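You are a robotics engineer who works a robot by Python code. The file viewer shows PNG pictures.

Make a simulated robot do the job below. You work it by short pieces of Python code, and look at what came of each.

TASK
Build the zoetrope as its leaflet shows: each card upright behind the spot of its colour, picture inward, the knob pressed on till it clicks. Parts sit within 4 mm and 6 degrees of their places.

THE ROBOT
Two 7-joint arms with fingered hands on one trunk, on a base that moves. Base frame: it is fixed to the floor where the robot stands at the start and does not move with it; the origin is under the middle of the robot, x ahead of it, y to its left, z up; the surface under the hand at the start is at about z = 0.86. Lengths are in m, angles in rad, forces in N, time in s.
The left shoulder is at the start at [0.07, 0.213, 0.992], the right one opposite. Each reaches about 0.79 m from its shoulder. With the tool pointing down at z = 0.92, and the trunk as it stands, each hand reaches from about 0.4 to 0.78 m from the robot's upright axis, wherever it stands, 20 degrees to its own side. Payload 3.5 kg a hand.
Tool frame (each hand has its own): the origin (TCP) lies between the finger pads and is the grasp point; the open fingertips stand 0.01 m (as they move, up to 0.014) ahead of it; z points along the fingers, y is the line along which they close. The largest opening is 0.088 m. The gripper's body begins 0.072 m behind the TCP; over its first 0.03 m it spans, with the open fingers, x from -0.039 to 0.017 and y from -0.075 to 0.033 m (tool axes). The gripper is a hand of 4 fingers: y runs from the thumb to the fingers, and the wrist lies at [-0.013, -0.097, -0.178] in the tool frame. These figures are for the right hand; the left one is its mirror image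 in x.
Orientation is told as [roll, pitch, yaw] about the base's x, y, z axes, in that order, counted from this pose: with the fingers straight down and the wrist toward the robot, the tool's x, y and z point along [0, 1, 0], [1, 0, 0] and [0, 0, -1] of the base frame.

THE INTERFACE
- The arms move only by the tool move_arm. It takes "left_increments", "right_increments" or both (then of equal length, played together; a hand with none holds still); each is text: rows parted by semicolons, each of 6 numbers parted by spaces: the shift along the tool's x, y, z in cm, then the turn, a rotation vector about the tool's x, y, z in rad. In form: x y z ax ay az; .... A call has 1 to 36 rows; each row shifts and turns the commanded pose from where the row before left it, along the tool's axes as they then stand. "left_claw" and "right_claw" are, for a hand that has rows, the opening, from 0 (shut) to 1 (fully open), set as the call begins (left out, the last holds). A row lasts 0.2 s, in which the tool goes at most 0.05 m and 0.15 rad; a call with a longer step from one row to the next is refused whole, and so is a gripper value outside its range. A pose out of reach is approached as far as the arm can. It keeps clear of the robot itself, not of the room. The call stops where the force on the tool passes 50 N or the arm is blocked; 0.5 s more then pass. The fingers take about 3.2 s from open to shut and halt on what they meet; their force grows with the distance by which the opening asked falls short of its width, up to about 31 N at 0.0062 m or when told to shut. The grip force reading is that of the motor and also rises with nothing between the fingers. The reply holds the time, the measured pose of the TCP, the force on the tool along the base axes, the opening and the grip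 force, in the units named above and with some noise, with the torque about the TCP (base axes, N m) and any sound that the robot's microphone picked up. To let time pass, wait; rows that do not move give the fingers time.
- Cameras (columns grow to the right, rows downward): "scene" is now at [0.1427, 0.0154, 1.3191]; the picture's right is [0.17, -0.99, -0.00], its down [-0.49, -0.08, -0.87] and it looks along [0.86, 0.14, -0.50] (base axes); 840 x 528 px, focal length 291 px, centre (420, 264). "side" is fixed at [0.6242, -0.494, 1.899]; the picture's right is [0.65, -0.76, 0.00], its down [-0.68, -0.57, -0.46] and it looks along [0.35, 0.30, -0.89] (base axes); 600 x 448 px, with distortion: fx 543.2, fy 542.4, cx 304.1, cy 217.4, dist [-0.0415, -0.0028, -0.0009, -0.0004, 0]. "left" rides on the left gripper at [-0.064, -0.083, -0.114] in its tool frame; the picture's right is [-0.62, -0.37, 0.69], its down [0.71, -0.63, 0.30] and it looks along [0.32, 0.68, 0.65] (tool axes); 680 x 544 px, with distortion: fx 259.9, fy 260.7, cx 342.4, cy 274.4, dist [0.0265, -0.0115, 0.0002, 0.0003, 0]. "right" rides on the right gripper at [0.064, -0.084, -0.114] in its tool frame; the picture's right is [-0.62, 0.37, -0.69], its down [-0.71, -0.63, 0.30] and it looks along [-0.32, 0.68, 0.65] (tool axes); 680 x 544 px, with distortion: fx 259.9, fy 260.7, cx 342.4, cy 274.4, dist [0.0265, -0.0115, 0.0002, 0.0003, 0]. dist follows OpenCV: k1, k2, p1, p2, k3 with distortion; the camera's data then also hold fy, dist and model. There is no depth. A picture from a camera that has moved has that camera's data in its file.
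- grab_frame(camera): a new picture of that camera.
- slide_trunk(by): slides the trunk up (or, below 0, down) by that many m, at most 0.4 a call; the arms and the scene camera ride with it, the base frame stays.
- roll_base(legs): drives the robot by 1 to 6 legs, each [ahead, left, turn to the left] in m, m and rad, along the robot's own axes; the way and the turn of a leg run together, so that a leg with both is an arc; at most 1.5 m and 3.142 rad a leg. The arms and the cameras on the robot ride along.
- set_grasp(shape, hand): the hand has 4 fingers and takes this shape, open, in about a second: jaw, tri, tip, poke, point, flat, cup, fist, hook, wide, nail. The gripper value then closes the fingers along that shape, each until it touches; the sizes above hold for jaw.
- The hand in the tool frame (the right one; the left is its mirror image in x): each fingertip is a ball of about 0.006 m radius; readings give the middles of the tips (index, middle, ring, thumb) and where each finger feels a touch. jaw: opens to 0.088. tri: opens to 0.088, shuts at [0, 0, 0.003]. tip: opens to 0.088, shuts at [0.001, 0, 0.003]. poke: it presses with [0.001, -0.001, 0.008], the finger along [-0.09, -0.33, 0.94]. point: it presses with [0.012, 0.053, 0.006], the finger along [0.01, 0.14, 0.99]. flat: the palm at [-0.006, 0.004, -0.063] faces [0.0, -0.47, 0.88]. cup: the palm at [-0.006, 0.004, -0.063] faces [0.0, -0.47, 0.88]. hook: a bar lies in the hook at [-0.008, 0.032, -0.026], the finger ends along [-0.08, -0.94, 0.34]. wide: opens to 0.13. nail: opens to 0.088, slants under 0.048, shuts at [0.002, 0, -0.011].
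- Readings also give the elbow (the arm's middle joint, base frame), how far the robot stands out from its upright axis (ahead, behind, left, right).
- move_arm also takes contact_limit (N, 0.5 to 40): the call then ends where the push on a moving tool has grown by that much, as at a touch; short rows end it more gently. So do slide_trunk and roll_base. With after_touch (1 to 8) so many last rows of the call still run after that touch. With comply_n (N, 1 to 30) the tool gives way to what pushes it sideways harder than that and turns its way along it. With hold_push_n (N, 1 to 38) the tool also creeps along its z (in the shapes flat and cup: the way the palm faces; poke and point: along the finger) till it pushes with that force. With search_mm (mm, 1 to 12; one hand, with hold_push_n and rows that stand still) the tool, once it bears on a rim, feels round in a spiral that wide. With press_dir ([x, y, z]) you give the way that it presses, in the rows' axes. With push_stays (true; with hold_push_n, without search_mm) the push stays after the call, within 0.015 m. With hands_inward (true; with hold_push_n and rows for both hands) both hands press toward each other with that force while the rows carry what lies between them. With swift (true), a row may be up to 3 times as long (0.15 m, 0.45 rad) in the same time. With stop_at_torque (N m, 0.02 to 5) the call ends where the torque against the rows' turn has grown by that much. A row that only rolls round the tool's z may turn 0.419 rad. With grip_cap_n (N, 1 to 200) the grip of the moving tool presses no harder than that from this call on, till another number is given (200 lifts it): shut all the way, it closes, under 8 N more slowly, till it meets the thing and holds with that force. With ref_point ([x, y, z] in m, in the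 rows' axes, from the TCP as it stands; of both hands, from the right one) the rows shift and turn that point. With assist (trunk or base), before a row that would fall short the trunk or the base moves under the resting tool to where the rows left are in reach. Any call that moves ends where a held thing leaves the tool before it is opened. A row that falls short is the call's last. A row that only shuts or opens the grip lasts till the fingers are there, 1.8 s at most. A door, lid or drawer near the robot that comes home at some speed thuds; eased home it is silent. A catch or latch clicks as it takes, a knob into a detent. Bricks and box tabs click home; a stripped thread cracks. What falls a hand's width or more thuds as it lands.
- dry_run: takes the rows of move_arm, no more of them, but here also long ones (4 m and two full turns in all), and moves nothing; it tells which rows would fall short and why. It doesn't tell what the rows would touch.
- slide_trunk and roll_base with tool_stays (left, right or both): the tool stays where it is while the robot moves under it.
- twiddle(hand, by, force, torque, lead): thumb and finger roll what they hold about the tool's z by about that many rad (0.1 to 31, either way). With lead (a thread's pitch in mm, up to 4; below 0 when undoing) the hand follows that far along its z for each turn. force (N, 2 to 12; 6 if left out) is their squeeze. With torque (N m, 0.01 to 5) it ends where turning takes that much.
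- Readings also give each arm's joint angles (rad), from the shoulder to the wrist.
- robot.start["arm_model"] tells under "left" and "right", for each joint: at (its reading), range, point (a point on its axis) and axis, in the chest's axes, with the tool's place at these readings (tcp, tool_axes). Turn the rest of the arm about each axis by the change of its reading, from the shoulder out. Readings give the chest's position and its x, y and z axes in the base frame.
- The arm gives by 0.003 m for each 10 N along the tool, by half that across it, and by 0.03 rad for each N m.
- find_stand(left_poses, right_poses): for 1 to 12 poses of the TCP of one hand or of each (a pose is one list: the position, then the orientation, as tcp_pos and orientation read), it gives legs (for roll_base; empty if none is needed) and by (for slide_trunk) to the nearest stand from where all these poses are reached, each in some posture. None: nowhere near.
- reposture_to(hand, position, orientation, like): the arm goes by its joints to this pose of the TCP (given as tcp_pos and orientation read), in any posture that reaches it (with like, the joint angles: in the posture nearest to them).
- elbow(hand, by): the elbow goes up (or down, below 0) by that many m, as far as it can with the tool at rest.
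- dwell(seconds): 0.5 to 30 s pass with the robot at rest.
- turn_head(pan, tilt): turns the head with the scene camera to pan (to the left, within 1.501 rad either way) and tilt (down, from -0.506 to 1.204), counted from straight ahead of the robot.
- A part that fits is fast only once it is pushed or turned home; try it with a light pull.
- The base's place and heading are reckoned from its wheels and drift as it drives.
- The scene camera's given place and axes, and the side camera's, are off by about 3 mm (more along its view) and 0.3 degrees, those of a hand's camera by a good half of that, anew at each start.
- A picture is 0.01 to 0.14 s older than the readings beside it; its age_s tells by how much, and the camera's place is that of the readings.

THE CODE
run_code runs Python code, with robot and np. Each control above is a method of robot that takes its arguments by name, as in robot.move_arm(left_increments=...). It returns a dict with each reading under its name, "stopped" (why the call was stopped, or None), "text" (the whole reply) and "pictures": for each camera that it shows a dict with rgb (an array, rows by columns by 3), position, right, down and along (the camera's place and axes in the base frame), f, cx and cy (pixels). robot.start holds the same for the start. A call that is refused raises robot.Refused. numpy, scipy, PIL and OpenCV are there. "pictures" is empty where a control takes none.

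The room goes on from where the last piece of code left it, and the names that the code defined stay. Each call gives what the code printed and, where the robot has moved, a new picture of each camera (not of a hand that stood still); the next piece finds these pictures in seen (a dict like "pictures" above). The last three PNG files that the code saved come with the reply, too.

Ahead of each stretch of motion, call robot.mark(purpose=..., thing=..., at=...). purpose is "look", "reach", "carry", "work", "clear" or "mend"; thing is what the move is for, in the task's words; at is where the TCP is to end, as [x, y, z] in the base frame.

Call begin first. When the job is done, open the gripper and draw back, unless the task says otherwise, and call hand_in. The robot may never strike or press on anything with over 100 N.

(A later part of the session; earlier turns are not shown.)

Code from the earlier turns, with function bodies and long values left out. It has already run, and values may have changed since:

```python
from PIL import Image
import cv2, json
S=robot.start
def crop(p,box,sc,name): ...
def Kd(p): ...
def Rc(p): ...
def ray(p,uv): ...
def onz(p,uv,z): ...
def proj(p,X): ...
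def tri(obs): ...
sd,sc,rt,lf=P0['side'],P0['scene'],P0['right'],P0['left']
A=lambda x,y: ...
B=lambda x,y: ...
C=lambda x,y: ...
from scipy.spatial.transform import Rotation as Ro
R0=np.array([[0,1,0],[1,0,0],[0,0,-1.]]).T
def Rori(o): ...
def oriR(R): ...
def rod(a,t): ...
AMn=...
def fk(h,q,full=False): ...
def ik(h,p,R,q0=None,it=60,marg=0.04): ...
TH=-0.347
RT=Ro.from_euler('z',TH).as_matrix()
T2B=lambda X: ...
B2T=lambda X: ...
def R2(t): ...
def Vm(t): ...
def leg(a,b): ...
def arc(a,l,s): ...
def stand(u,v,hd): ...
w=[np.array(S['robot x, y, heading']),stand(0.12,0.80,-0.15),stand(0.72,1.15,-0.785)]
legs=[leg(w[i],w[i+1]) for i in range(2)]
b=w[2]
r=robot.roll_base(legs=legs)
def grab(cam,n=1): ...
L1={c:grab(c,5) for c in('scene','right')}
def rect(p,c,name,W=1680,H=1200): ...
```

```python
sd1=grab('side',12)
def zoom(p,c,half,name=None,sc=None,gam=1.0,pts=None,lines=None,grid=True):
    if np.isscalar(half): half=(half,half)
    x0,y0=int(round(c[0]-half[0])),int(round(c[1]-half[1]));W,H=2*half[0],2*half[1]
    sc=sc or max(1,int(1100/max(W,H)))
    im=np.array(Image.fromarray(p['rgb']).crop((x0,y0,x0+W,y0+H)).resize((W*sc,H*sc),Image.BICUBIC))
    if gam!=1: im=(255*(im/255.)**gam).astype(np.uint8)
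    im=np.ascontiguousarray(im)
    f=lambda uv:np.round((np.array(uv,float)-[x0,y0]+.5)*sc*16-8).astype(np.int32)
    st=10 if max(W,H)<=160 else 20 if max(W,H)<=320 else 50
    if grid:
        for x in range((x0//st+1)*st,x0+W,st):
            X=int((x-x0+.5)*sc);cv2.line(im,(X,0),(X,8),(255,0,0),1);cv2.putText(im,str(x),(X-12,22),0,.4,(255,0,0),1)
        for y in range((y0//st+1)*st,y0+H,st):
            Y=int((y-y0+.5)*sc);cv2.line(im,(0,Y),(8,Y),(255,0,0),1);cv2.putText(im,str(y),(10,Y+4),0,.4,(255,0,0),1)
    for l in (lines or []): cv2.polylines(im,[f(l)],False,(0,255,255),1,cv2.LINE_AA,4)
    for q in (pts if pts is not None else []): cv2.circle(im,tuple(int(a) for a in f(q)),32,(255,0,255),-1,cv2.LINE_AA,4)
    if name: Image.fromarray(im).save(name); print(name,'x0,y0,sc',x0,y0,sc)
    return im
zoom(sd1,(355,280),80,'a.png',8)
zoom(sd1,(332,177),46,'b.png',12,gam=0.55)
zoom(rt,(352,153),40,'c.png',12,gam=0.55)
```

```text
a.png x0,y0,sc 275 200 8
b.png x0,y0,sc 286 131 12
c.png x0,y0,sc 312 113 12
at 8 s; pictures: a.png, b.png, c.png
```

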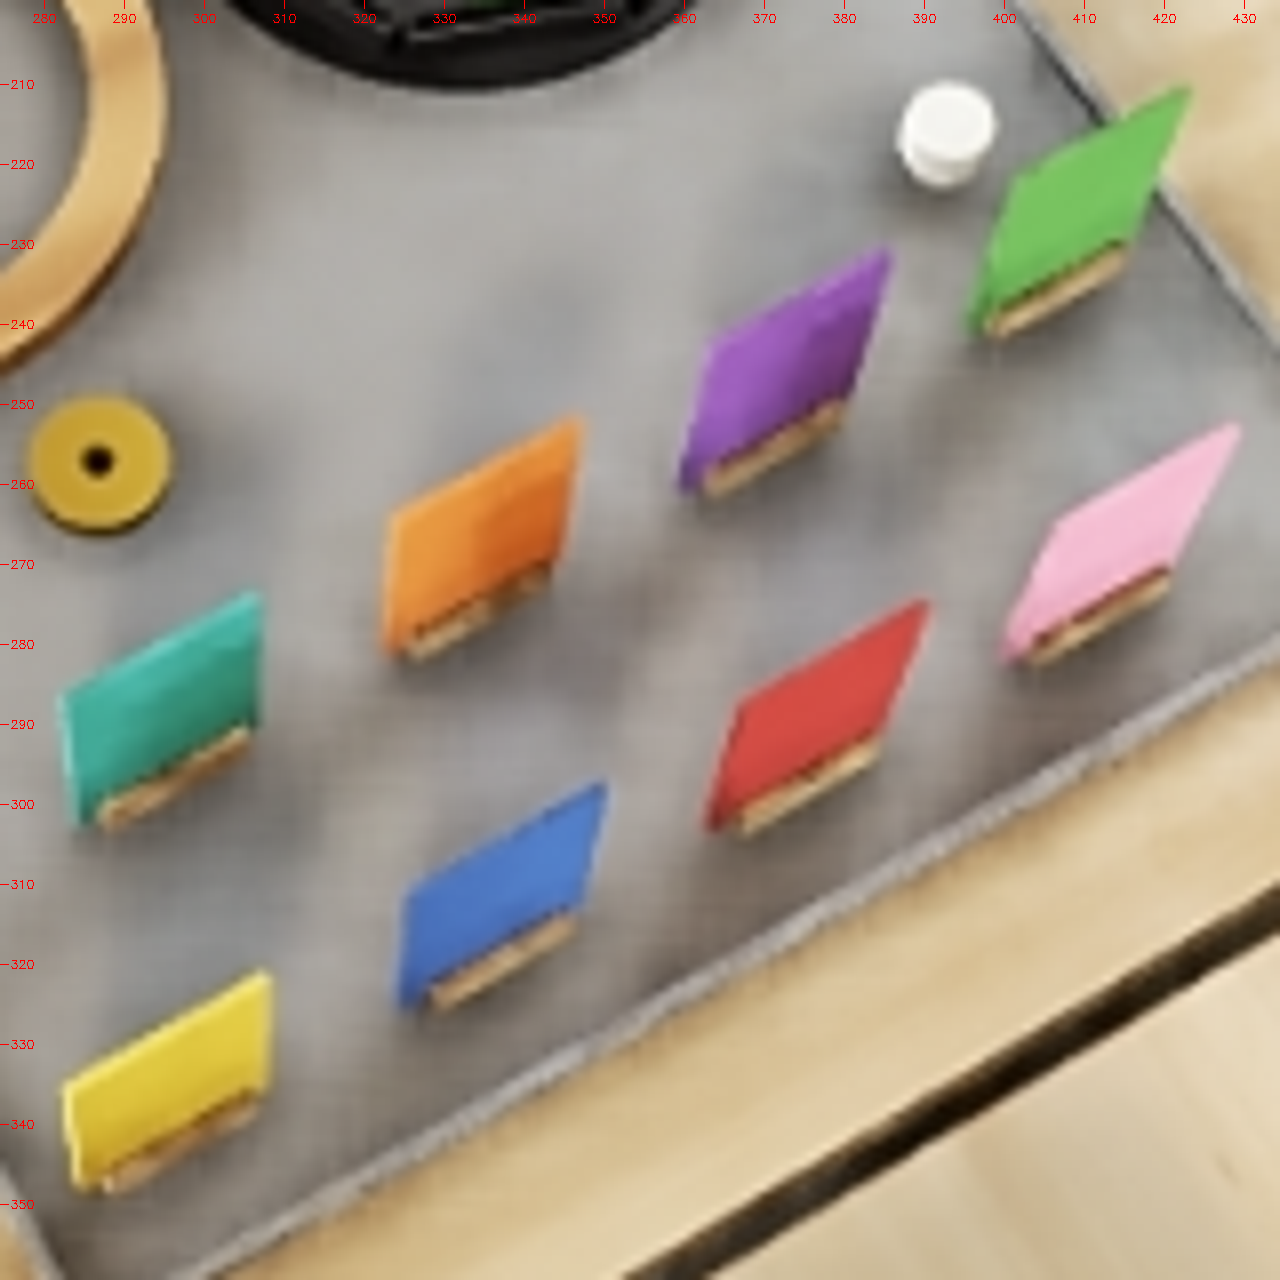

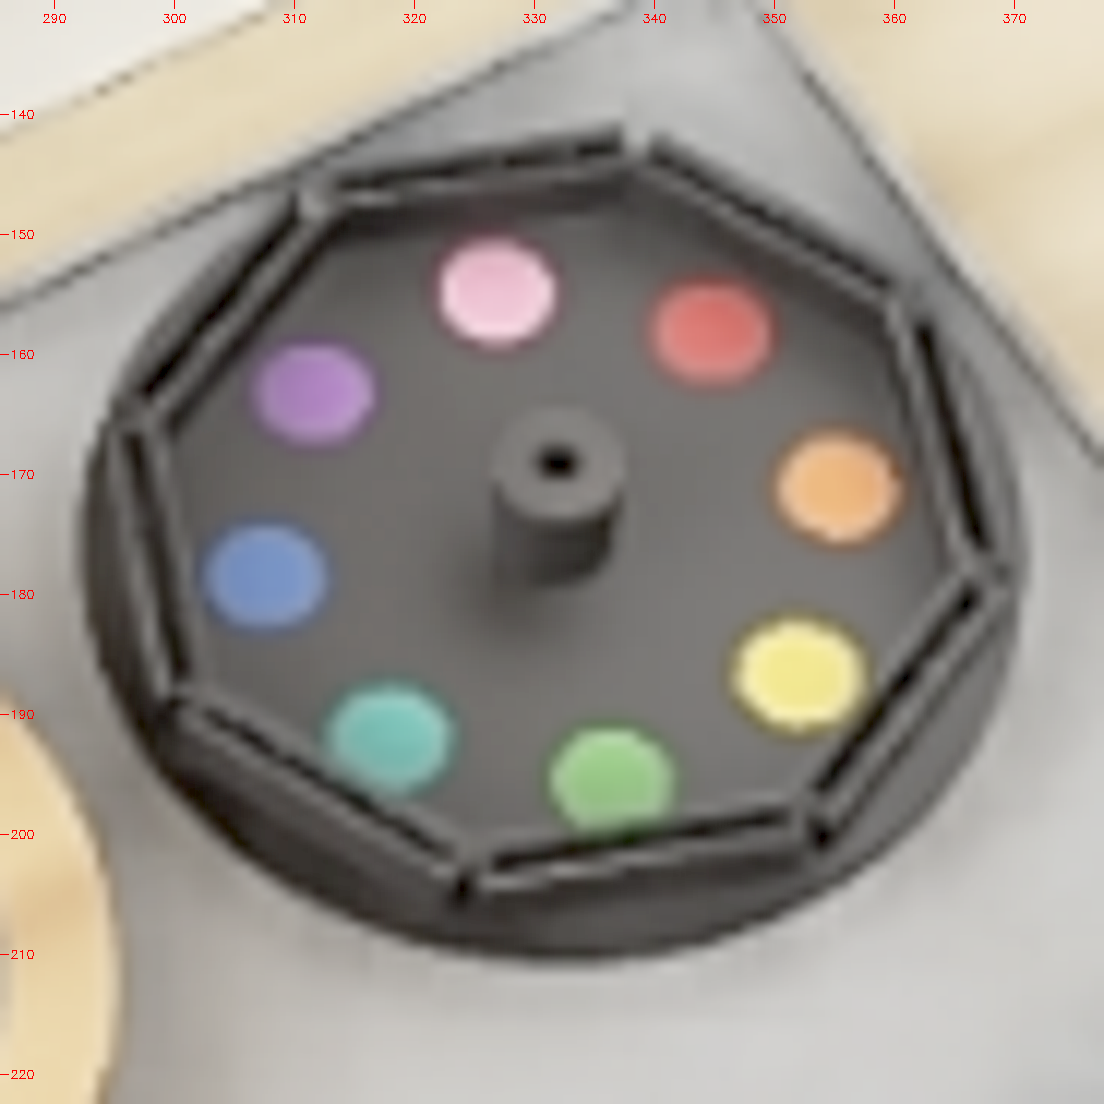

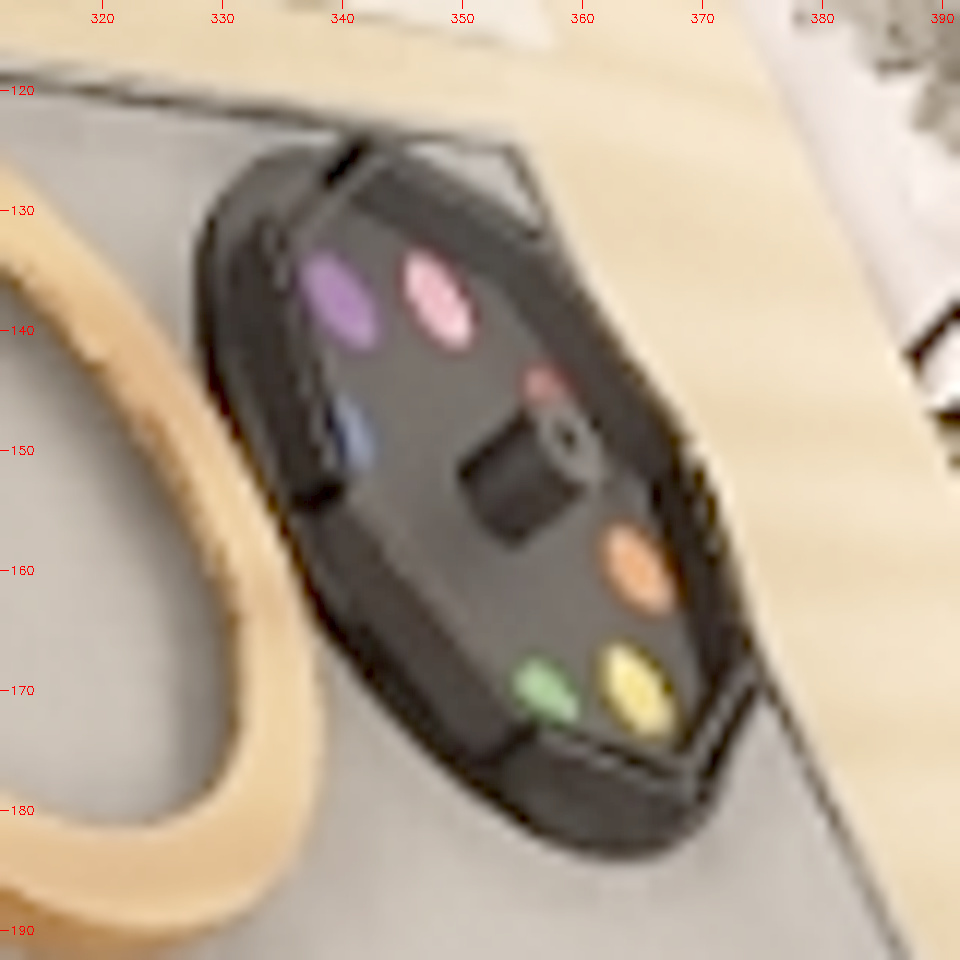

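```python
Z=lambda x0,y0,s:(lambda x,y:np.array([x0+x/s-.5,y0+y/s-.5]))
za=Z(275,200,8)
cpx=dict(teal=[(60,697),(261,593),(78,826)],orange=[(391,517),(582,416),(384,658)],purple=[(708,346),(890,249),(681,494)],green=[(1014,180),(1190,86),(968,334)],
 yellow=[(64,1085),(270,970),(78,1190)],blue=[(406,893),(607,781),(397,1010)],red=[(740,705),(929,599),(705,832)],pink=[(1058,524),(1240,422),(1002,660)])
for n,c in cpx.items():
    bl=onz(sd1,za(*c[2]),0.866)
    o,v=ray(sd1,za(*c[0])); t=((bl-o)[:2]@v[:2])/(v[:2]@v[:2]); 
    a,b=onz(sd1,za(*c[0]),0.941),onz(sd1,za(*c[1]),0.941)
    print(n,B2T(bl),(o+t*v)[2].round(4),B2T(a),B2T(b),B2T((a+b)/2),np.linalg.norm(a-b).round(4))
zb=Z(286,131,12);zc=Z(312,113,12)
spots=dict(pink=(497,291),red=(712,332),orange=(838,487),yellow=(799,674),green=(611,780),teal=(390,738),blue=(266,577),purple=(314,392))
sp=np.array([B2T(onz(sd1,zb(*x),0.874)) for x in spots.values()]);c=sp.mean(0);print(c,np.linalg.norm(sp-c,axis=1),np.degrees(np.arctan2(*(sp-c)[:,1::-1].T)))
oc=np.array([B2T(onz(sd1,zb(*x),0.886)) for x in [(315,194),(640,143),(915,298),(990,578),(810,825),(465,870),(180,700),(128,415)]]);c=oc.mean(0);print(c,np.linalg.norm(oc-c,axis=1)*np.cos(np.pi/8))
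print('disc',np.linalg.norm(onz(sd1,zb(78,540),.87)-onz(sd1,zb(1027,560),.87)),'hub',np.linalg.norm(onz(sd1,zb(493,462),.898)-onz(sd1,zb(625,466),.898)))
print('washer',np.linalg.norm(onz(sd1,za(27,460),.873)-onz(sd1,za(171,462),.873)),'knob',np.linalg.norm(onz(sd1,za(903,125),.888)-onz(sd1,za(996,127),.888)))
for n,x in dict(pink=(438,301),purple=(339,300),orange=(637,568),yellow=(637,689)).items(): print(n,tri([(sd1,zb(*spots[n])),(rt,zc(*x))]))
print(tri([(sd1,zb(558,462)),(rt,zc(568,440))]))
print('green top',tri([(sd1,za(1190,86)),(rt,C(1162,811)),(sc,B(806,322))]))
a,b=onz(sd1,A(210,415),.88),onz(sd1,A(543,412),.88);print('ring',B2T((a+b)/2),np.linalg.norm(a-b),np.linalg.norm(onz(sd1,A(248,415),.88)-onz(sd1,A(505,412),.88)))
zoom(rt,(190,175),50,'a.png',10,gam=.7);zoom(lf,(522,143),50,'b.png',10,gam=.7);zoom(lf,(440,65),70,'c.png',8,gam=.7)
```

```text
teal [0.8931 0.0685 0.866 ] 0.9584 [0.8946 0.0749 0.941 ] [0.9483 0.0742 0.941 ] [0.9215 0.0745 0.941 ] 0.0537
orange [0.9816 0.069  0.866 ] 0.9583 [0.9848 0.0756 0.941 ] [1.0382 0.0754 0.941 ] [1.0115 0.0755 0.941 ] 0.0534
purple [1.0709 0.0697 0.866 ] 0.9558 [1.0746 0.076  0.941 ] [1.1276 0.0759 0.941 ] [1.1011 0.0759 0.941 ] 0.053
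green [1.1607 0.0706 0.866 ] 0.9536 [1.165  0.0764 0.941 ] [1.2185 0.0764 0.941 ] [1.1917 0.0764 0.941 ] 0.0535
yellow [ 0.8492 -0.0112  0.866 ] 0.9597 [ 0.8511 -0.0064  0.941 ] [ 0.9044 -0.0063  0.941 ] [ 0.8777 -0.0064  0.941 ] 0.0533
blue [ 0.9379 -0.0111  0.866 ] 0.9583 [ 0.9404 -0.006   0.941 ] [ 0.9945 -0.006   0.941 ] [ 0.9674 -0.006   0.941 ] 0.0541
red [ 1.0273 -0.0102  0.866 ] 0.9564 [ 1.0313 -0.0057  0.941 ] [ 1.0844 -0.0056  0.941 ] [ 1.0578 -0.0056  0.941 ] 0.0531
pink [ 1.117  -0.0093  0.866 ] 0.9548 [ 1.1218 -0.005   0.941 ] [ 1.1752 -0.005   0.941 ] [ 1.1485 -0.005   0.941 ] 0.0534
[1.1262 0.2738 0.874 ] [0.0542 0.0539 0.054  0.0538 0.0539 0.0539 0.0541 0.0537] [  70.1903   25.2575  -19.4078  -64.5625 -109.9416 -154.5526  160.8164  115.3911]
[1.126  0.2738 0.886 ] [0.0741 0.0749 0.0749 0.0746 0.0756 0.0742 0.075  0.0743]
disc 0.17595692687626077 hub 0.02397837546866079
washer 0.03695514527033519 knob 0.024502332854155835
pink (array([ 1.1859, -0.0851,  0.8751]), [array([0.2, 0.3]), array([-0. , -0.3])])
purple (array([ 1.1469, -0.0724,  0.874 ]), [array([0.1, 0.1]), array([-0. , -0.1])])
orange (array([ 1.1929, -0.1609,  0.8752]), [array([0.2, 0.3]), array([-0. , -0.3])])
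yellow (array([ 1.1564, -0.1802,  0.8751]), [array([0.2, 0.3]), array([-0. , -0.3])])
(array([ 1.1512, -0.1267,  0.8985]), [array([0.2, 0.4]), array([-0. , -0.4])])
green top (array([ 1.1646, -0.345 ,  0.9533]), [array([0.2, 0.2]), array([-1., -1.]), array([ 1.2, -0.2])])
ring [0.9309 0.2713 0.88  ] 0.17699366861970262 0.13657237329831795
a.png x0,y0,sc 140 125 10
b.png x0,y0,sc 472 93 10
c.png x0,y0,sc 370 -5 8
at 8 s; pictures: a.png, b.png, c.png
```

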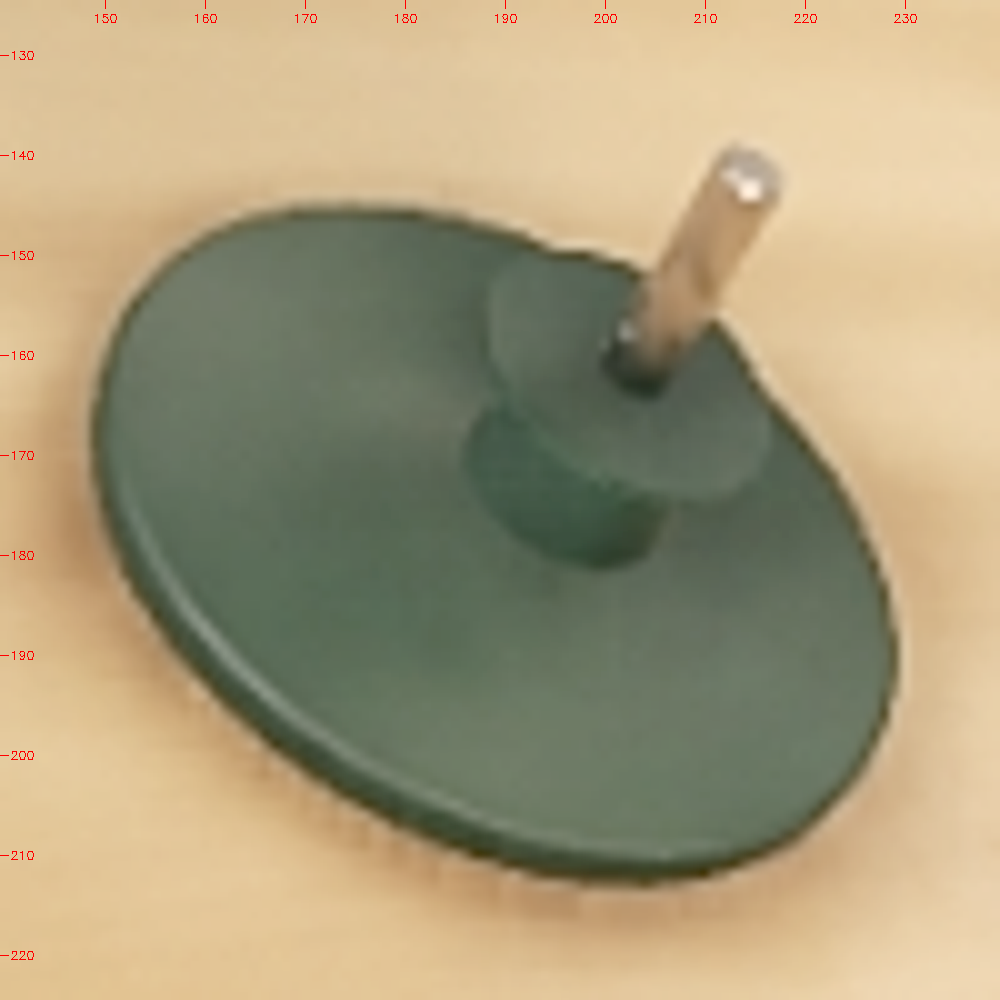

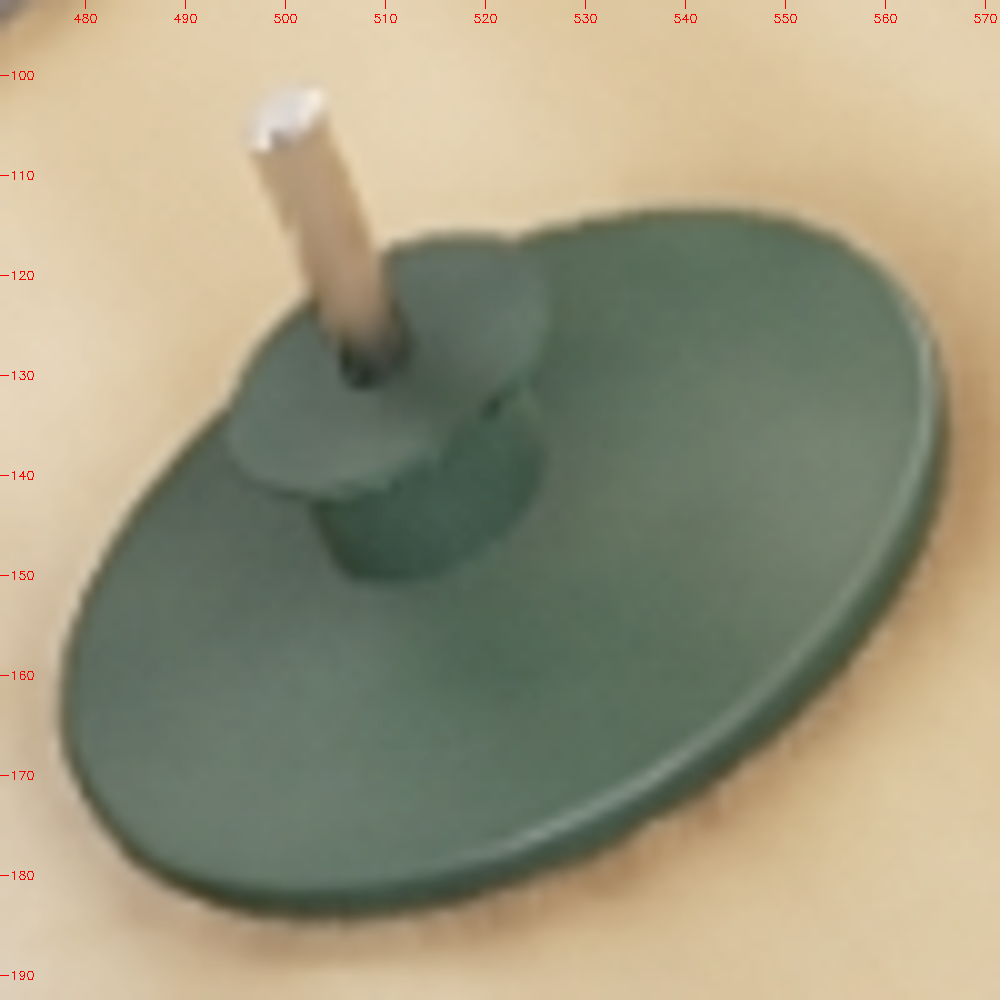

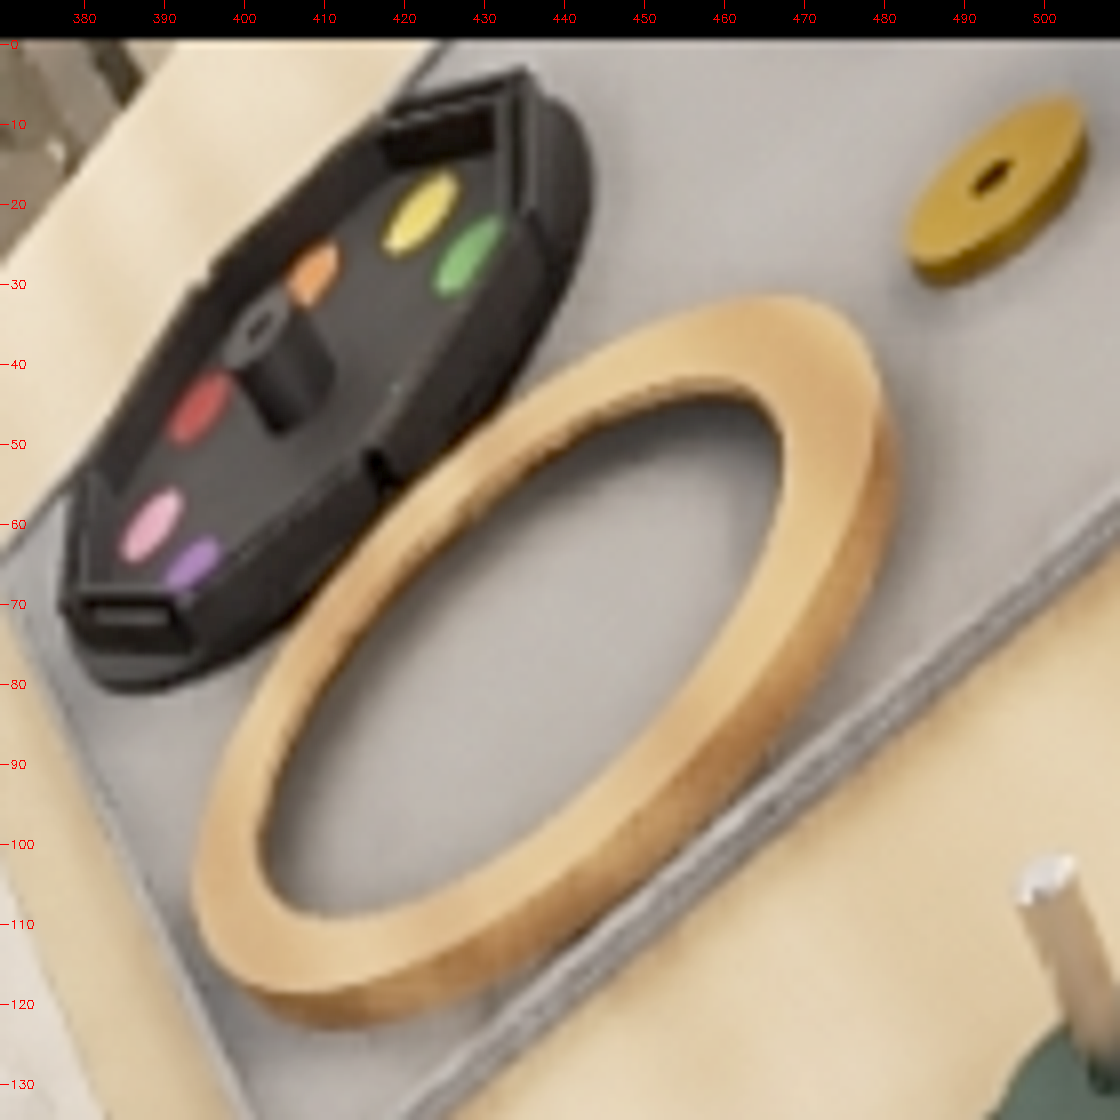

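```python
zoom(sd1,(100,100),100,'a.png',5,gam=.8)
print('cab far',tri([(sd,(480,291)),(sc,(633,255))]))
for uv in [(627,380),(840,452)]: print('cab front top',B2T(onz(sc,uv,0.86)))
for uv in [(310,428),(370,543)]: print('cab front top r',B2T(onz(rt,uv,0.86)))
zoom(sc,(700,420),110,'b.png',5)
zoom(rt,(280,440),100,'c.png',5)
b=np.array(r['robot x, y, heading'])
for z in (0.15,0.2,0.25,0.3):
    print(z,[np.round(R2(-b[2])@(onz(sd1,uv,z)[:2]-b[:2]),3) for uv in [(49,168),(49,140),(101,93),(127,87),(158,92),(167,100)]])
print(proj(L1['right'],[[0.703,0.003,0.953],[1.5494,0.0953,.86],[1.0224,0.27,.86]]),proj(L1['scene'],[[1.5494,0.0953,.86],[1.0224,0.27,.86],[0.9689,0.1315,1.125]]))
```

```text
a.png x0,y0,sc 0 0 5
cab far (array([ 1.1266, -0.5362,  0.8627]), [array([2.2, 7.7]), array([-4.8, -2.6])])
cab front top [ 0.6381 -0.0946  0.86  ]
cab front top [ 0.6444 -0.3654  0.86  ]
cab front top r [ 0.6353 -0.1756  0.86  ]
cab front top r [ 0.6314 -0.3852  0.86  ]
b.png x0,y0,sc 590 310 5
c.png x0,y0,sc 180 340 5
0.15 [array([-0.251, -0.146]), array([-0.316, -0.029]), array([-0.225,  0.247]), array([-0.134,  0.307]), array([0.003, 0.318]), array([0.056, 0.289])]
0.2 [array([-0.215, -0.169]), array([-0.279, -0.055]), array([-0.189,  0.213]), array([-0.101,  0.271]), array([0.032, 0.282]), array([0.083, 0.254])]
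0.25 [array([-0.179, -0.192]), array([-0.241, -0.081]), array([-0.154,  0.179]), array([-0.068,  0.235]), array([0.06 , 0.246]), array([0.11 , 0.219])]
0.3 [array([-0.143, -0.215]), array([-0.203, -0.107]), array([-0.119,  0.144]), array([-0.035,  0.199]), array([0.089, 0.21 ]), array([0.138, 0.183])]
[[462.7868 492.1408]
 [190.9385  81.1633]
 [229.4711 439.2627]] [[418.6131 279.7529]
 [632.1874 427.5209]
 [747.3656 256.2995]]
at 8 s; pictures: a.png, b.png, c.png
```

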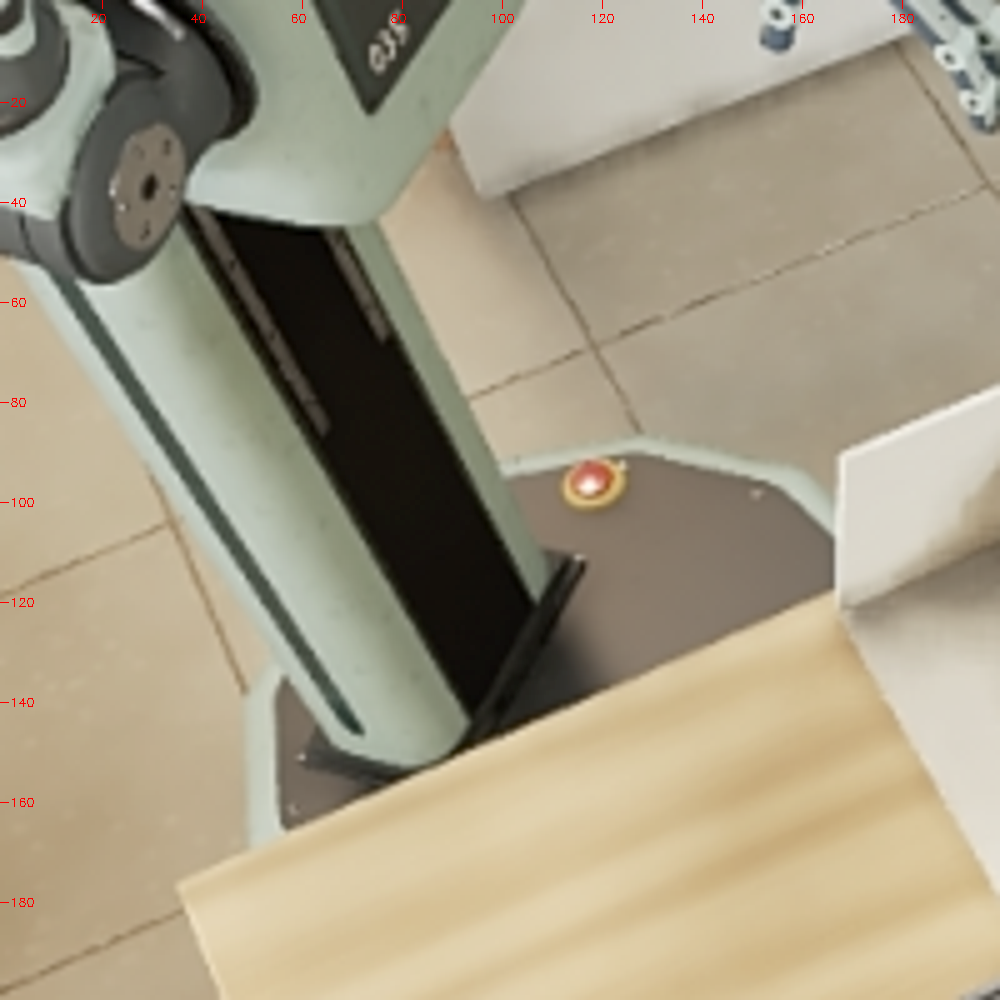

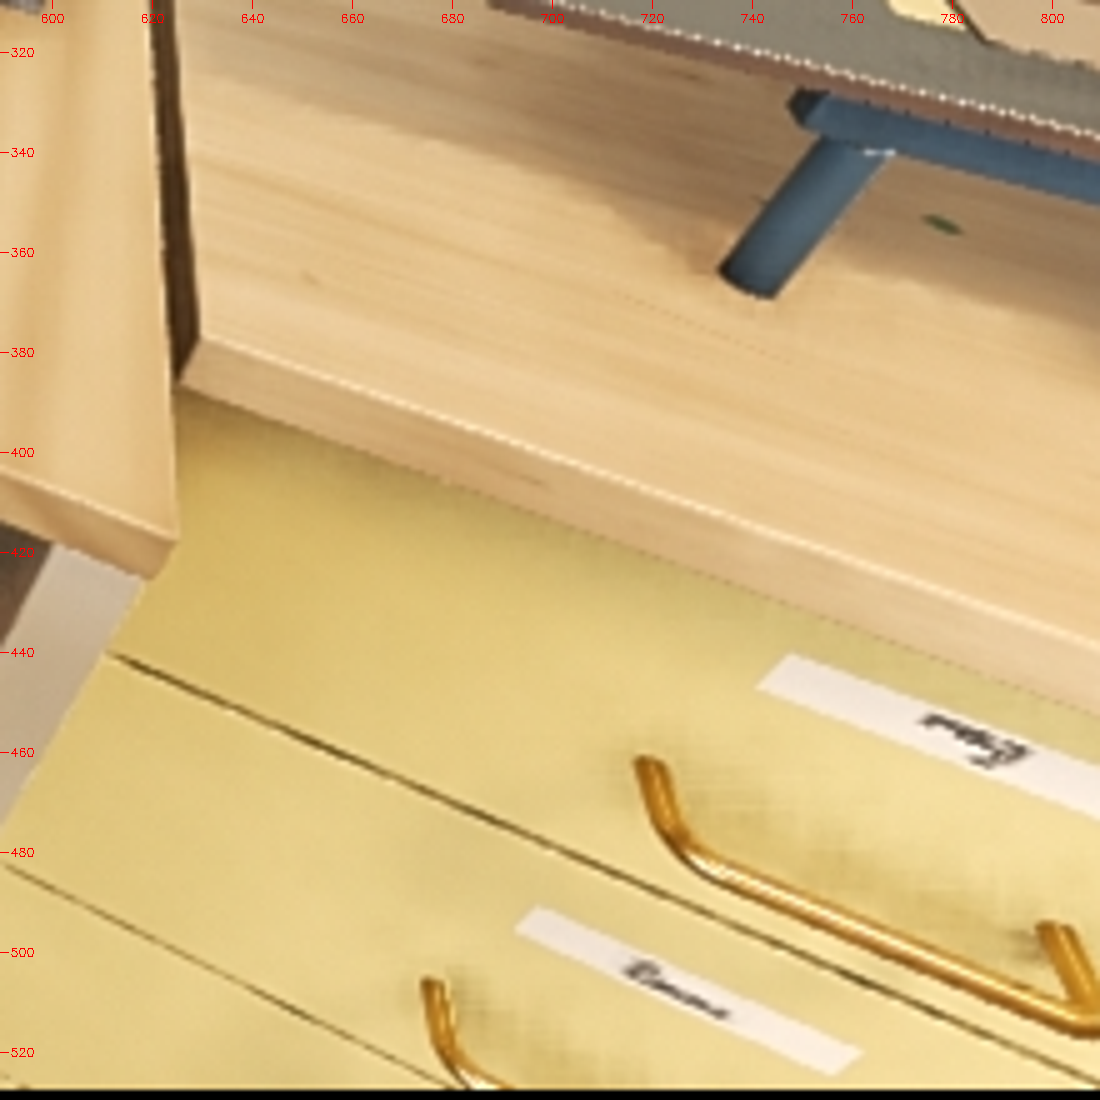

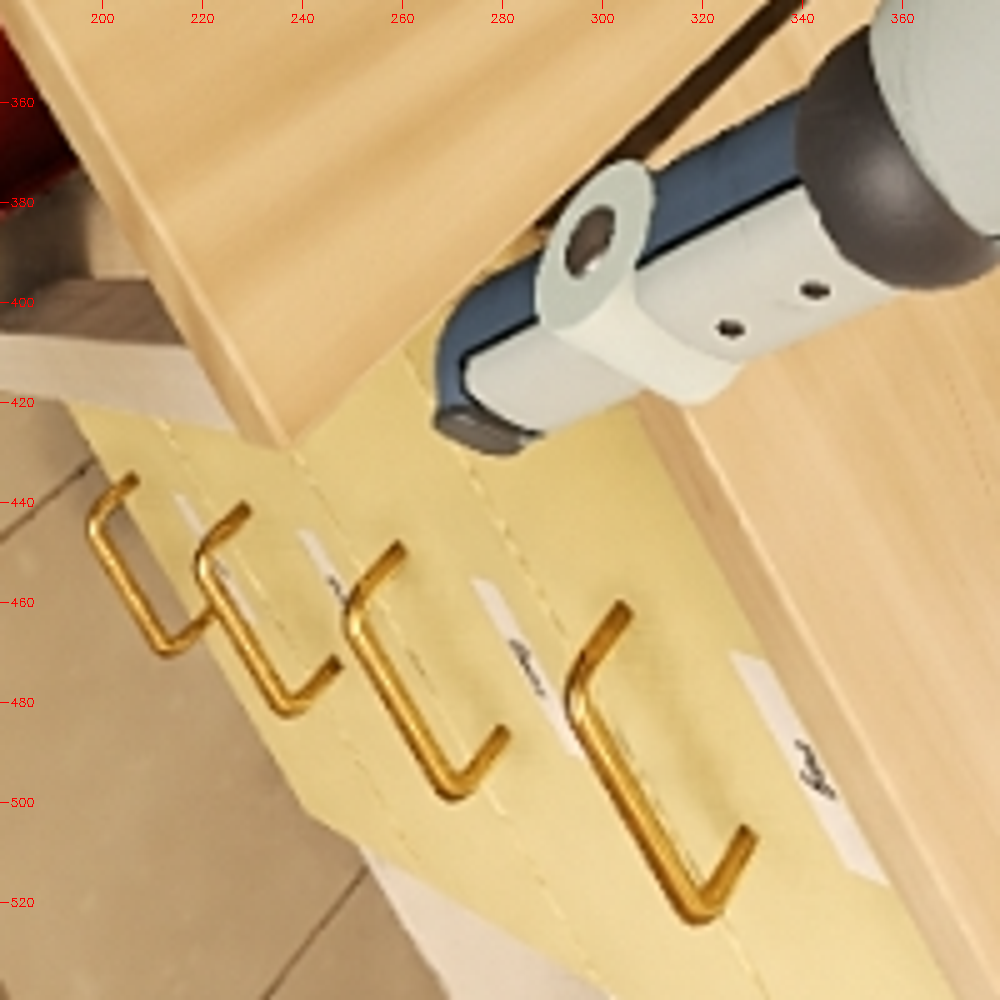

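```python
for a,b_ in [((719,461),(303.5,461)),((728,482),(294,478)),((800,495),(329,505)),((806,516),(319,522))]:
    X,e=tri([(sc,a),(rt,b_)]);print(B2T(X),e)
def RtT(yaw,lean=0,pitch=0):
    # tool orientation in the table frame; lean about tool y (left hand: + = camera side up), pitch about tool x (+ = fingers forward)
    return Ro.from_euler('z',np.radians(yaw)).as_matrix()@R0@Ro.from_rotvec([0,-np.radians(lean),0]).as_matrix()@Ro.from_rotvec([-np.radians(pitch),0,0]).as_matrix()
print(RtT(90,30),RtT(0,0,10))
rng=np.random.default_rng(0)
def reach(h,st,zc,p,R,n=6,q0=None):
    Rb=Ro.from_euler('z',np.radians(st[2])).as_matrix()
    pc=Rb.T@(np.array(p)-[st[0],st[1],zc]);Rcq=Rb.T@R
    best=None
    for i in range(n):
        m=AMn[h]
        q,e=ik(h,pc,Rcq,q0 if i==0 else rng.uniform(m['rng'][:,0],m['rng'][:,1]),it=80)
        if best is None or e<best[1]:best=(q,e)
        if e<5e-4:break
    return best
CARD=dict(teal=(0.920,0.070),orange=(1.009,0.070),purple=(1.098,0.071),green=(1.187,0.071),yellow=(0.876,-0.011),blue=(0.965,-0.011),red=(1.054,-0.010),pink=(1.143,-0.010))
for st in [(0.315,-0.25,-55),(0.29,-0.19,-60)]:
    print(st,np.hypot(st[0]-.547,st[1]+.087))
    for n,c in CARD.items():
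        for lean in range(0,60,5):
            q,e=reach('left',st,1.13,[*c,0.945],RtT(90,lean),3)
            if e<1e-3:break
        q2,e2=reach('left',st,1.13,[0.66,0.167,1.0],RtT(90,lean),3,q)
        print(n,lean,q.round(2),round(e,4),q2.round(2),round(e2,4))
```

```text
[ 0.659  -0.2843  0.728 ] [array([1.6, 0. ]), array([-0.9, -0.8])]
[ 0.633  -0.2971  0.7152] [array([2.4, 0.1]), array([-1.3, -1.1])]
[ 0.6639 -0.3962  0.7206] [array([ 2.2, -0.1]), array([-1.2, -0.8])]
[ 0.6321 -0.3963  0.7167] [array([ 4.3, -0.1]), array([-2.3, -1.6])]
[[-0.866  0.     0.5  ]
 [ 0.     1.    -0.   ]
 [-0.5    0.    -0.866]] [[ 0.      0.9848  0.1736]
 [ 1.      0.      0.    ]
 [ 0.      0.1736 -0.9848]]
(0.315, -0.25, -55) 0.28353659375819557
teal 0 [ 2.93  0.72 -1.11  1.76  0.76 -0.32  0.92] 0.0 [ 2.93  0.41 -2.2   2.33 -0.14  0.02  0.5 ] 0.0
orange 0 [ 2.88  1.07 -0.69  1.12  1.25 -0.3   0.49] 0.0001 [ 2.93  0.41 -2.2   2.33 -0.15  0.02  0.5 ] 0.0
purple 0 [ 1.72  1.11 -0.57  0.26  0.63 -1.21  0.79] 0.0001 [ 2.93  2.53  2.5   2.19  0.63  1.97 -2.67] 0.0874
green 30 [ 1.62  1.15 -0.2   0.2   0.56 -0.72  1.08] 0.0001 [ 1.32  2.31  0.21  0.07  1.43 -1.97 -1.21] 0.198
yellow 0 [ 2.93  0.59 -0.9   2.06  0.86 -0.29  1.17] 0.0002 [ 2.93  0.41 -2.2   2.33 -0.14  0.02  0.5 ] 0.0
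blue 0 [ 2.93  0.92 -0.62  1.55  1.29 -0.27  0.83] 0.0001 [ 2.93  0.41 -2.2   2.33 -0.14  0.02  0.5 ] 0.0
red 0 [ 2.3   0.99 -0.25  0.82  1.32 -0.51  0.48] 0.0001 [ 2.93  0.41 -2.2   2.33 -0.15  0.02  0.5 ] 0.0
pink 5 [ 1.69  1.03 -0.74  0.2   0.   -1.31  1.53] 0.0002 [ 2.93  0.43 -2.3   2.36 -0.29  0.08  0.48] 0.0
(0.29, -0.19, -60) 0.27687181149405593
teal 0 [ 2.93  0.75 -1.06  1.72  0.85 -0.37  0.97] 0.0 [ 2.93  0.31 -2.09  2.43  0.02  0.01  0.61] 0.0
orange 0 [ 2.77  1.09 -0.62  1.02  1.3  -0.36  0.5 ] 0.0 [ 2.93  0.31 -2.09  2.43  0.02  0.01  0.61] 0.0
purple 0 [ 1.69  1.16 -0.68  0.19  0.3  -1.34  1.15] 0.0001 [-0.41  0.08 -1.05  2.47 -0.01  1.97 -2.57] 0.0692
green 30 [ 1.6   1.19 -0.68  0.19  0.01 -0.89  1.77] 0.0002 [-0.07  2.53  0.34  2.47 -1.    0.26  0.34] 0.0205
yellow 0 [ 2.93  0.64 -0.82  1.99  0.98 -0.35  1.21] 0.0 [ 2.93  0.31 -2.09  2.43  0.02  0.01  0.61] 0.0
blue 0 [ 2.85  0.95 -0.54  1.44  1.35 -0.32  0.83] 0.0 [ 2.93  0.31 -2.09  2.43  0.02  0.01  0.61] 0.0
red 0 [ 2.05  0.96 -0.29  0.6   1.29 -0.78  0.48] 0.0 [ 2.93  0.31 -2.09  2.43  0.02  0.01  0.61] 0.0001
pink 10 [ 1.68  1.05 -0.75  0.2  -0.   -1.28  1.64] 0.0009 [ 2.07  1.06 -2.43  2.47 -1.43  0.15  0.59] 0.0025
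at 8 s; pictures: none, as the robot has not moved
```

```python
def posture(h,st,zc,q):
    Rb=Ro.from_euler('z',np.radians(st[2])).as_matrix()
    p,R,pts,ax=fk(h,q,True);return (pts@Rb.T+[st[0],st[1],zc])[[1,3,5]].round(2).tolist()
for st in [(0.16,0.0,-55),(0.263,0.03,-62),(0.263,0.0,-62)]:
  for zc in (1.10,1.2):
    print(st,zc)
    for n,p,ys in [('washer',(0.944,0.15,0.874),(10,30)),('drum',(1.126,0.274,0.888),(10,)),('knob',(1.183,0.119,0.882),(0,)),('pin',(0.66,0.242,0.97),(0,30,60,90,120))]:
        for y in ys:
            for pit in range(0,30,2):
                q,e=reach('left',st,zc,p,RtT(y,0,pit),1)
                if e<1e-3 or n=='pin':break
            print(' ',n,y,pit,q.round(2),round(e,4),posture('left',st,zc,q))
```

```text
(0.16, 0.0, -55) 1.1
  washer 10 0 [ 2.93  1.03 -0.72  1.41  0.42 -0.05 -0.34] 0.0 [[0.37, 0.07, 1.1], [0.62, 0.18, 1.23], [0.85, 0.15, 1.05]]
  washer 30 0 [ 2.92  1.24 -0.28  1.28  0.99  0.17 -0.27] 0.0 [[0.37, 0.07, 1.1], [0.63, 0.19, 1.18], [0.85, 0.11, 1.05]]
  drum 10 28 [ 2.93  1.68  0.01  0.62  0.17  0.13 -1.41] 0.0434 [[0.37, 0.07, 1.1], [0.63, 0.22, 1.06], [0.91, 0.25, 0.99]]
  knob 0 28 [ 1.51  1.1   0.32  0.36 -0.02  0.   -0.3 ] 0.0582 [[0.37, 0.07, 1.1], [0.67, 0.1, 1.07], [0.95, 0.12, 0.99]]
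  pin 0 0 [ 2.93  0.34 -2.02  2.37 -0.87 -0.06 -0.72] 0.0 [[0.37, 0.07, 1.1], [0.5, 0.1, 1.37], [0.56, 0.25, 1.15]]
  pin 30 0 [ 2.62  0.23 -1.89  2.47 -0.71  0.12 -0.07] 0.0016 [[0.37, 0.07, 1.1], [0.53, 0.01, 1.35], [0.57, 0.21, 1.15]]
  pin 60 0 [ 2.93  0.13 -1.33  2.46  0.23 -0.01  0.66] 0.0 [[0.37, 0.07, 1.1], [0.47, 0.05, 1.38], [0.6, 0.16, 1.15]]
  pin 90 0 [ 2.93  0.24 -1.1   2.31  0.6  -0.36  1.16] 0.0 [[0.37, 0.07, 1.1], [0.49, 0.06, 1.37], [0.65, 0.15, 1.15]]
  pin 120 0 [ 2.93  0.4  -1.    2.09  0.85 -0.71  1.47] 0.0 [[0.37, 0.07, 1.1], [0.53, 0.09, 1.35], [0.7, 0.15, 1.15]]
(0.16, 0.0, -55) 1.2
  washer 10 0 [ 2.93  1.39 -0.53  1.27  0.52  0.16 -0.6 ] 0.0001 [[0.37, 0.07, 1.2], [0.63, 0.21, 1.23], [0.85, 0.15, 1.05]]
  washer 30 4 [ 2.93  1.68  0.01  1.2   0.96  0.65 -0.61] 0.0001 [[0.37, 0.07, 1.2], [0.63, 0.22, 1.16], [0.84, 0.11, 1.04]]
  drum 10 28 [ 2.93  1.85  0.    0.64  0.03  0.16 -1.5 ] 0.0695 [[0.37, 0.07, 1.2], [0.61, 0.22, 1.11], [0.89, 0.25, 1.01]]
  knob 0 28 [ 1.12  1.02  0.35  0.22 -0.05  0.1   0.01] 0.1289 [[0.37, 0.07, 1.2], [0.65, 0.1, 1.11], [0.93, 0.12, 1.01]]
  pin 0 0 [ 2.93  0.71 -1.95  2.37 -0.95  0.28 -0.89] 0.0 [[0.37, 0.07, 1.2], [0.57, 0.16, 1.4], [0.56, 0.25, 1.15]]
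  pin 30 0 [ 2.93  0.56 -1.62  2.47 -0.31  0.52 -0.12] 0.0013 [[0.37, 0.07, 1.2], [0.55, 0.13, 1.43], [0.57, 0.21, 1.15]]
  pin 60 0 [ 2.93  0.55 -1.17  2.45  0.47  0.36  0.83] 0.0 [[0.37, 0.07, 1.2], [0.55, 0.12, 1.43], [0.6, 0.16, 1.15]]
  pin 90 0 [ 2.93  0.64 -0.96  2.3   0.81 -0.06  1.33] 0.0 [[0.37, 0.07, 1.2], [0.57, 0.13, 1.41], [0.65, 0.15, 1.15]]
  pin 120 0 [ 2.93  0.74 -0.9   2.08  0.95 -0.45  1.63] 0.0 [[0.37, 0.07, 1.2], [0.58, 0.14, 1.39], [0.7, 0.15, 1.15]]
(0.263, 0.03, -62) 1.1
  washer 10 0 [ 2.93  0.7  -1.2   1.97  0.    0.19 -0.04] 0.0 [[0.48, 0.07, 1.1], [0.69, 0.12, 1.3], [0.85, 0.15, 1.05]]
  washer 30 0 [ 2.93  0.73 -0.99  1.95  0.43  0.15  0.34] 0.0001 [[0.48, 0.07, 1.1], [0.7, 0.12, 1.3], [0.85, 0.11, 1.05]]
  drum 10 0 [ 2.72  1.41 -0.59  0.44  0.42 -0.58 -0.7 ] 0.0001 [[0.48, 0.07, 1.1], [0.76, 0.18, 1.12], [1.03, 0.27, 1.07]]
  knob 0 6 [ 1.65  1.2   0.21  0.24  0.16 -0.61 -0.37] 0.0002 [[0.48, 0.07, 1.1], [0.78, 0.1, 1.08], [1.07, 0.13, 1.05]]
  pin 0 0 [ 2.93  0.4  -2.53  2.47 -1.07 -0.32 -0.96] 0.0338 [[0.48, 0.07, 1.1], [0.61, 0.1, 1.36], [0.6, 0.28, 1.16]]
  pin 30 0 [ 2.7   0.5  -2.53  2.47 -1.13 -0.22 -0.43] 0.0558 [[0.48, 0.07, 1.1], [0.66, 0.07, 1.34], [0.61, 0.27, 1.17]]
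  pin 60 0 [ 2.81  0.1  -1.9   2.47 -0.16 -0.27  0.35] 0.0628 [[0.48, 0.07, 1.1], [0.57, 0.02, 1.38], [0.67, 0.22, 1.18]]
  pin 90 0 [ 2.93  0.11 -1.43  2.47  0.43 -0.43  1.04] 0.0423 [[0.48, 0.07, 1.1], [0.57, 0.04, 1.38], [0.7, 0.17, 1.16]]
  pin 120 0 [ 2.93  1.01 -0.21  2.47  1.43 -0.7  -2.96] 0.2378 [[0.48, 0.07, 1.1], [0.73, 0.14, 1.24], [0.71, 0.0, 1.04]]
(0.263, 0.03, -62) 1.2
  washer 10 0 [ 2.93  1.03 -1.12  1.85  0.1   0.39 -0.13] 0.0001 [[0.48, 0.07, 1.2], [0.74, 0.16, 1.33], [0.85, 0.15, 1.05]]
  washer 30 0 [ 2.93  1.09 -0.89  1.82  0.57  0.38  0.27] 0.0002 [[0.48, 0.07, 1.2], [0.74, 0.16, 1.31], [0.85, 0.11, 1.05]]
  drum 10 6 [ 2.93  1.63 -0.55  0.48  0.37 -0.25 -0.91] 0.0003 [[0.48, 0.07, 1.2], [0.75, 0.19, 1.16], [1.01, 0.27, 1.05]]
  knob 0 28 [ 2.93  1.89  0.01  0.83  0.06  0.29 -1.53] 0.0118 [[0.48, 0.07, 1.2], [0.73, 0.19, 1.11], [1.0, 0.14, 1.0]]
  pin 0 0 [ 2.93  0.99 -2.53  2.47 -1.43  0.05 -1.18] 0.0338 [[0.48, 0.07, 1.2], [0.71, 0.18, 1.35], [0.6, 0.28, 1.16]]
  pin 30 0 [ 2.72  1.06 -2.39  2.47 -1.43  0.24 -0.66] 0.0584 [[0.48, 0.07, 1.2], [0.73, 0.17, 1.33], [0.6, 0.28, 1.15]]
  pin 60 0 [ 2.93  0.56 -1.68  2.47  0.03  0.21  0.52] 0.0678 [[0.48, 0.07, 1.2], [0.66, 0.11, 1.43], [0.68, 0.22, 1.15]]
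  pin 90 0 [ 2.93  0.6  -1.24  2.47  0.61 -0.05  1.35] 0.0429 [[0.48, 0.07, 1.2], [0.68, 0.11, 1.42], [0.7, 0.16, 1.14]]
  pin 120 0 [ 2.93  1.31 -0.59  2.47  1.43 -0.1  -2.96] 0.2075 [[0.48, 0.07, 1.2], [0.75, 0.17, 1.26], [0.68, 0.07, 1.05]]
(0.263, 0.0, -62) 1.1
  washer 10 0 [ 2.93  0.71 -1.32  1.93 -0.11  0.17 -0.09] 0.0 [[0.48, 0.04, 1.1], [0.69, 0.1, 1.3], [0.85, 0.15, 1.05]]
  washer 30 0 [ 2.93  0.72 -1.11  1.93  0.31  0.15  0.29] 0.0 [[0.48, 0.04, 1.1], [0.7, 0.09, 1.3], [0.85, 0.11, 1.05]]
  drum 10 2 [ 2.79  1.46 -0.74  0.35  0.3  -0.63 -0.65] 0.0002 [[0.48, 0.04, 1.1], [0.75, 0.16, 1.11], [1.02, 0.27, 1.06]]
  knob 0 8 [ 1.79  1.27  0.18  0.33  0.18 -0.52 -0.49] 0.0002 [[0.48, 0.04, 1.1], [0.77, 0.09, 1.09], [1.06, 0.13, 1.04]]
  pin 0 0 [ 2.93  0.41 -2.53  2.47 -1.03 -0.26 -0.98] 0.0294 [[0.48, 0.04, 1.1], [0.61, 0.07, 1.36], [0.6, 0.25, 1.16]]
  pin 30 0 [ 2.91  0.39 -2.53  2.47 -0.91 -0.16 -0.53] 0.0386 [[0.48, 0.04, 1.1], [0.61, 0.07, 1.37], [0.59, 0.25, 1.16]]
  pin 60 0 [ 2.03  0.77 -2.41  2.47 -1.43 -0.14  0.26] 0.0485 [[0.48, 0.04, 1.1], [0.76, -0.0, 1.21], [0.64, 0.21, 1.17]]
  pin 90 0 [ 2.93  0.14 -1.59  2.47  0.36 -0.32  0.94] 0.0326 [[0.48, 0.04, 1.1], [0.57, 0.02, 1.38], [0.69, 0.17, 1.16]]
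  pin 120 0 [ 2.93  1.05 -0.44  2.47  1.43 -0.48 -2.96] 0.2491 [[0.48, 0.04, 1.1], [0.74, 0.12, 1.23], [0.71, 0.01, 1.01]]
(0.263, 0.0, -62) 1.2
  washer 10 0 [ 2.93  1.03 -1.24  1.82 -0.03  0.36 -0.17] 0.0 [[0.48, 0.04, 1.2], [0.73, 0.13, 1.33], [0.85, 0.15, 1.05]]
  washer 30 0 [ 2.93  1.06 -1.02  1.81  0.43  0.36  0.23] 0.0 [[0.48, 0.04, 1.2], [0.74, 0.13, 1.32], [0.85, 0.11, 1.05]]
  drum 10 8 [ 2.93  1.66 -0.72  0.4   0.21 -0.33 -0.78] 0.0008 [[0.48, 0.04, 1.2], [0.75, 0.17, 1.15], [1.0, 0.27, 1.05]]
  knob 0 28 [ 2.93  1.88  0.01  0.73  0.06  0.2  -1.53] 0.0074 [[0.48, 0.04, 1.2], [0.73, 0.16, 1.11], [1.01, 0.13, 0.99]]
  pin 0 0 [ 2.93  1.01 -2.53  2.47 -1.43  0.14 -1.2 ] 0.0275 [[0.48, 0.04, 1.2], [0.71, 0.15, 1.35], [0.6, 0.25, 1.15]]
  pin 30 0 [ 2.93  1.01 -2.53  2.47 -1.33  0.29 -0.72] 0.0398 [[0.48, 0.04, 1.2], [0.71, 0.16, 1.35], [0.59, 0.25, 1.15]]
  pin 60 0 [ 1.59  0.89 -1.71  2.47 -1.43  0.33  0.36] 0.0518 [[0.48, 0.04, 1.2], [0.78, 0.01, 1.21], [0.65, 0.21, 1.15]]
  pin 90 0 [ 2.93  0.59 -1.44  2.47  0.46  0.06  1.22] 0.0334 [[0.48, 0.04, 1.2], [0.67, 0.08, 1.42], [0.69, 0.16, 1.15]]
  pin 120 0 [ 2.93  1.68 -2.09  2.47  1.43  1.97 -2.96] 0.1799 [[0.48, 0.04, 1.2], [0.73, 0.2, 1.15], [0.5, 0.26, 1.09]]
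at 8 s; pictures: none, as the robot has not moved
```

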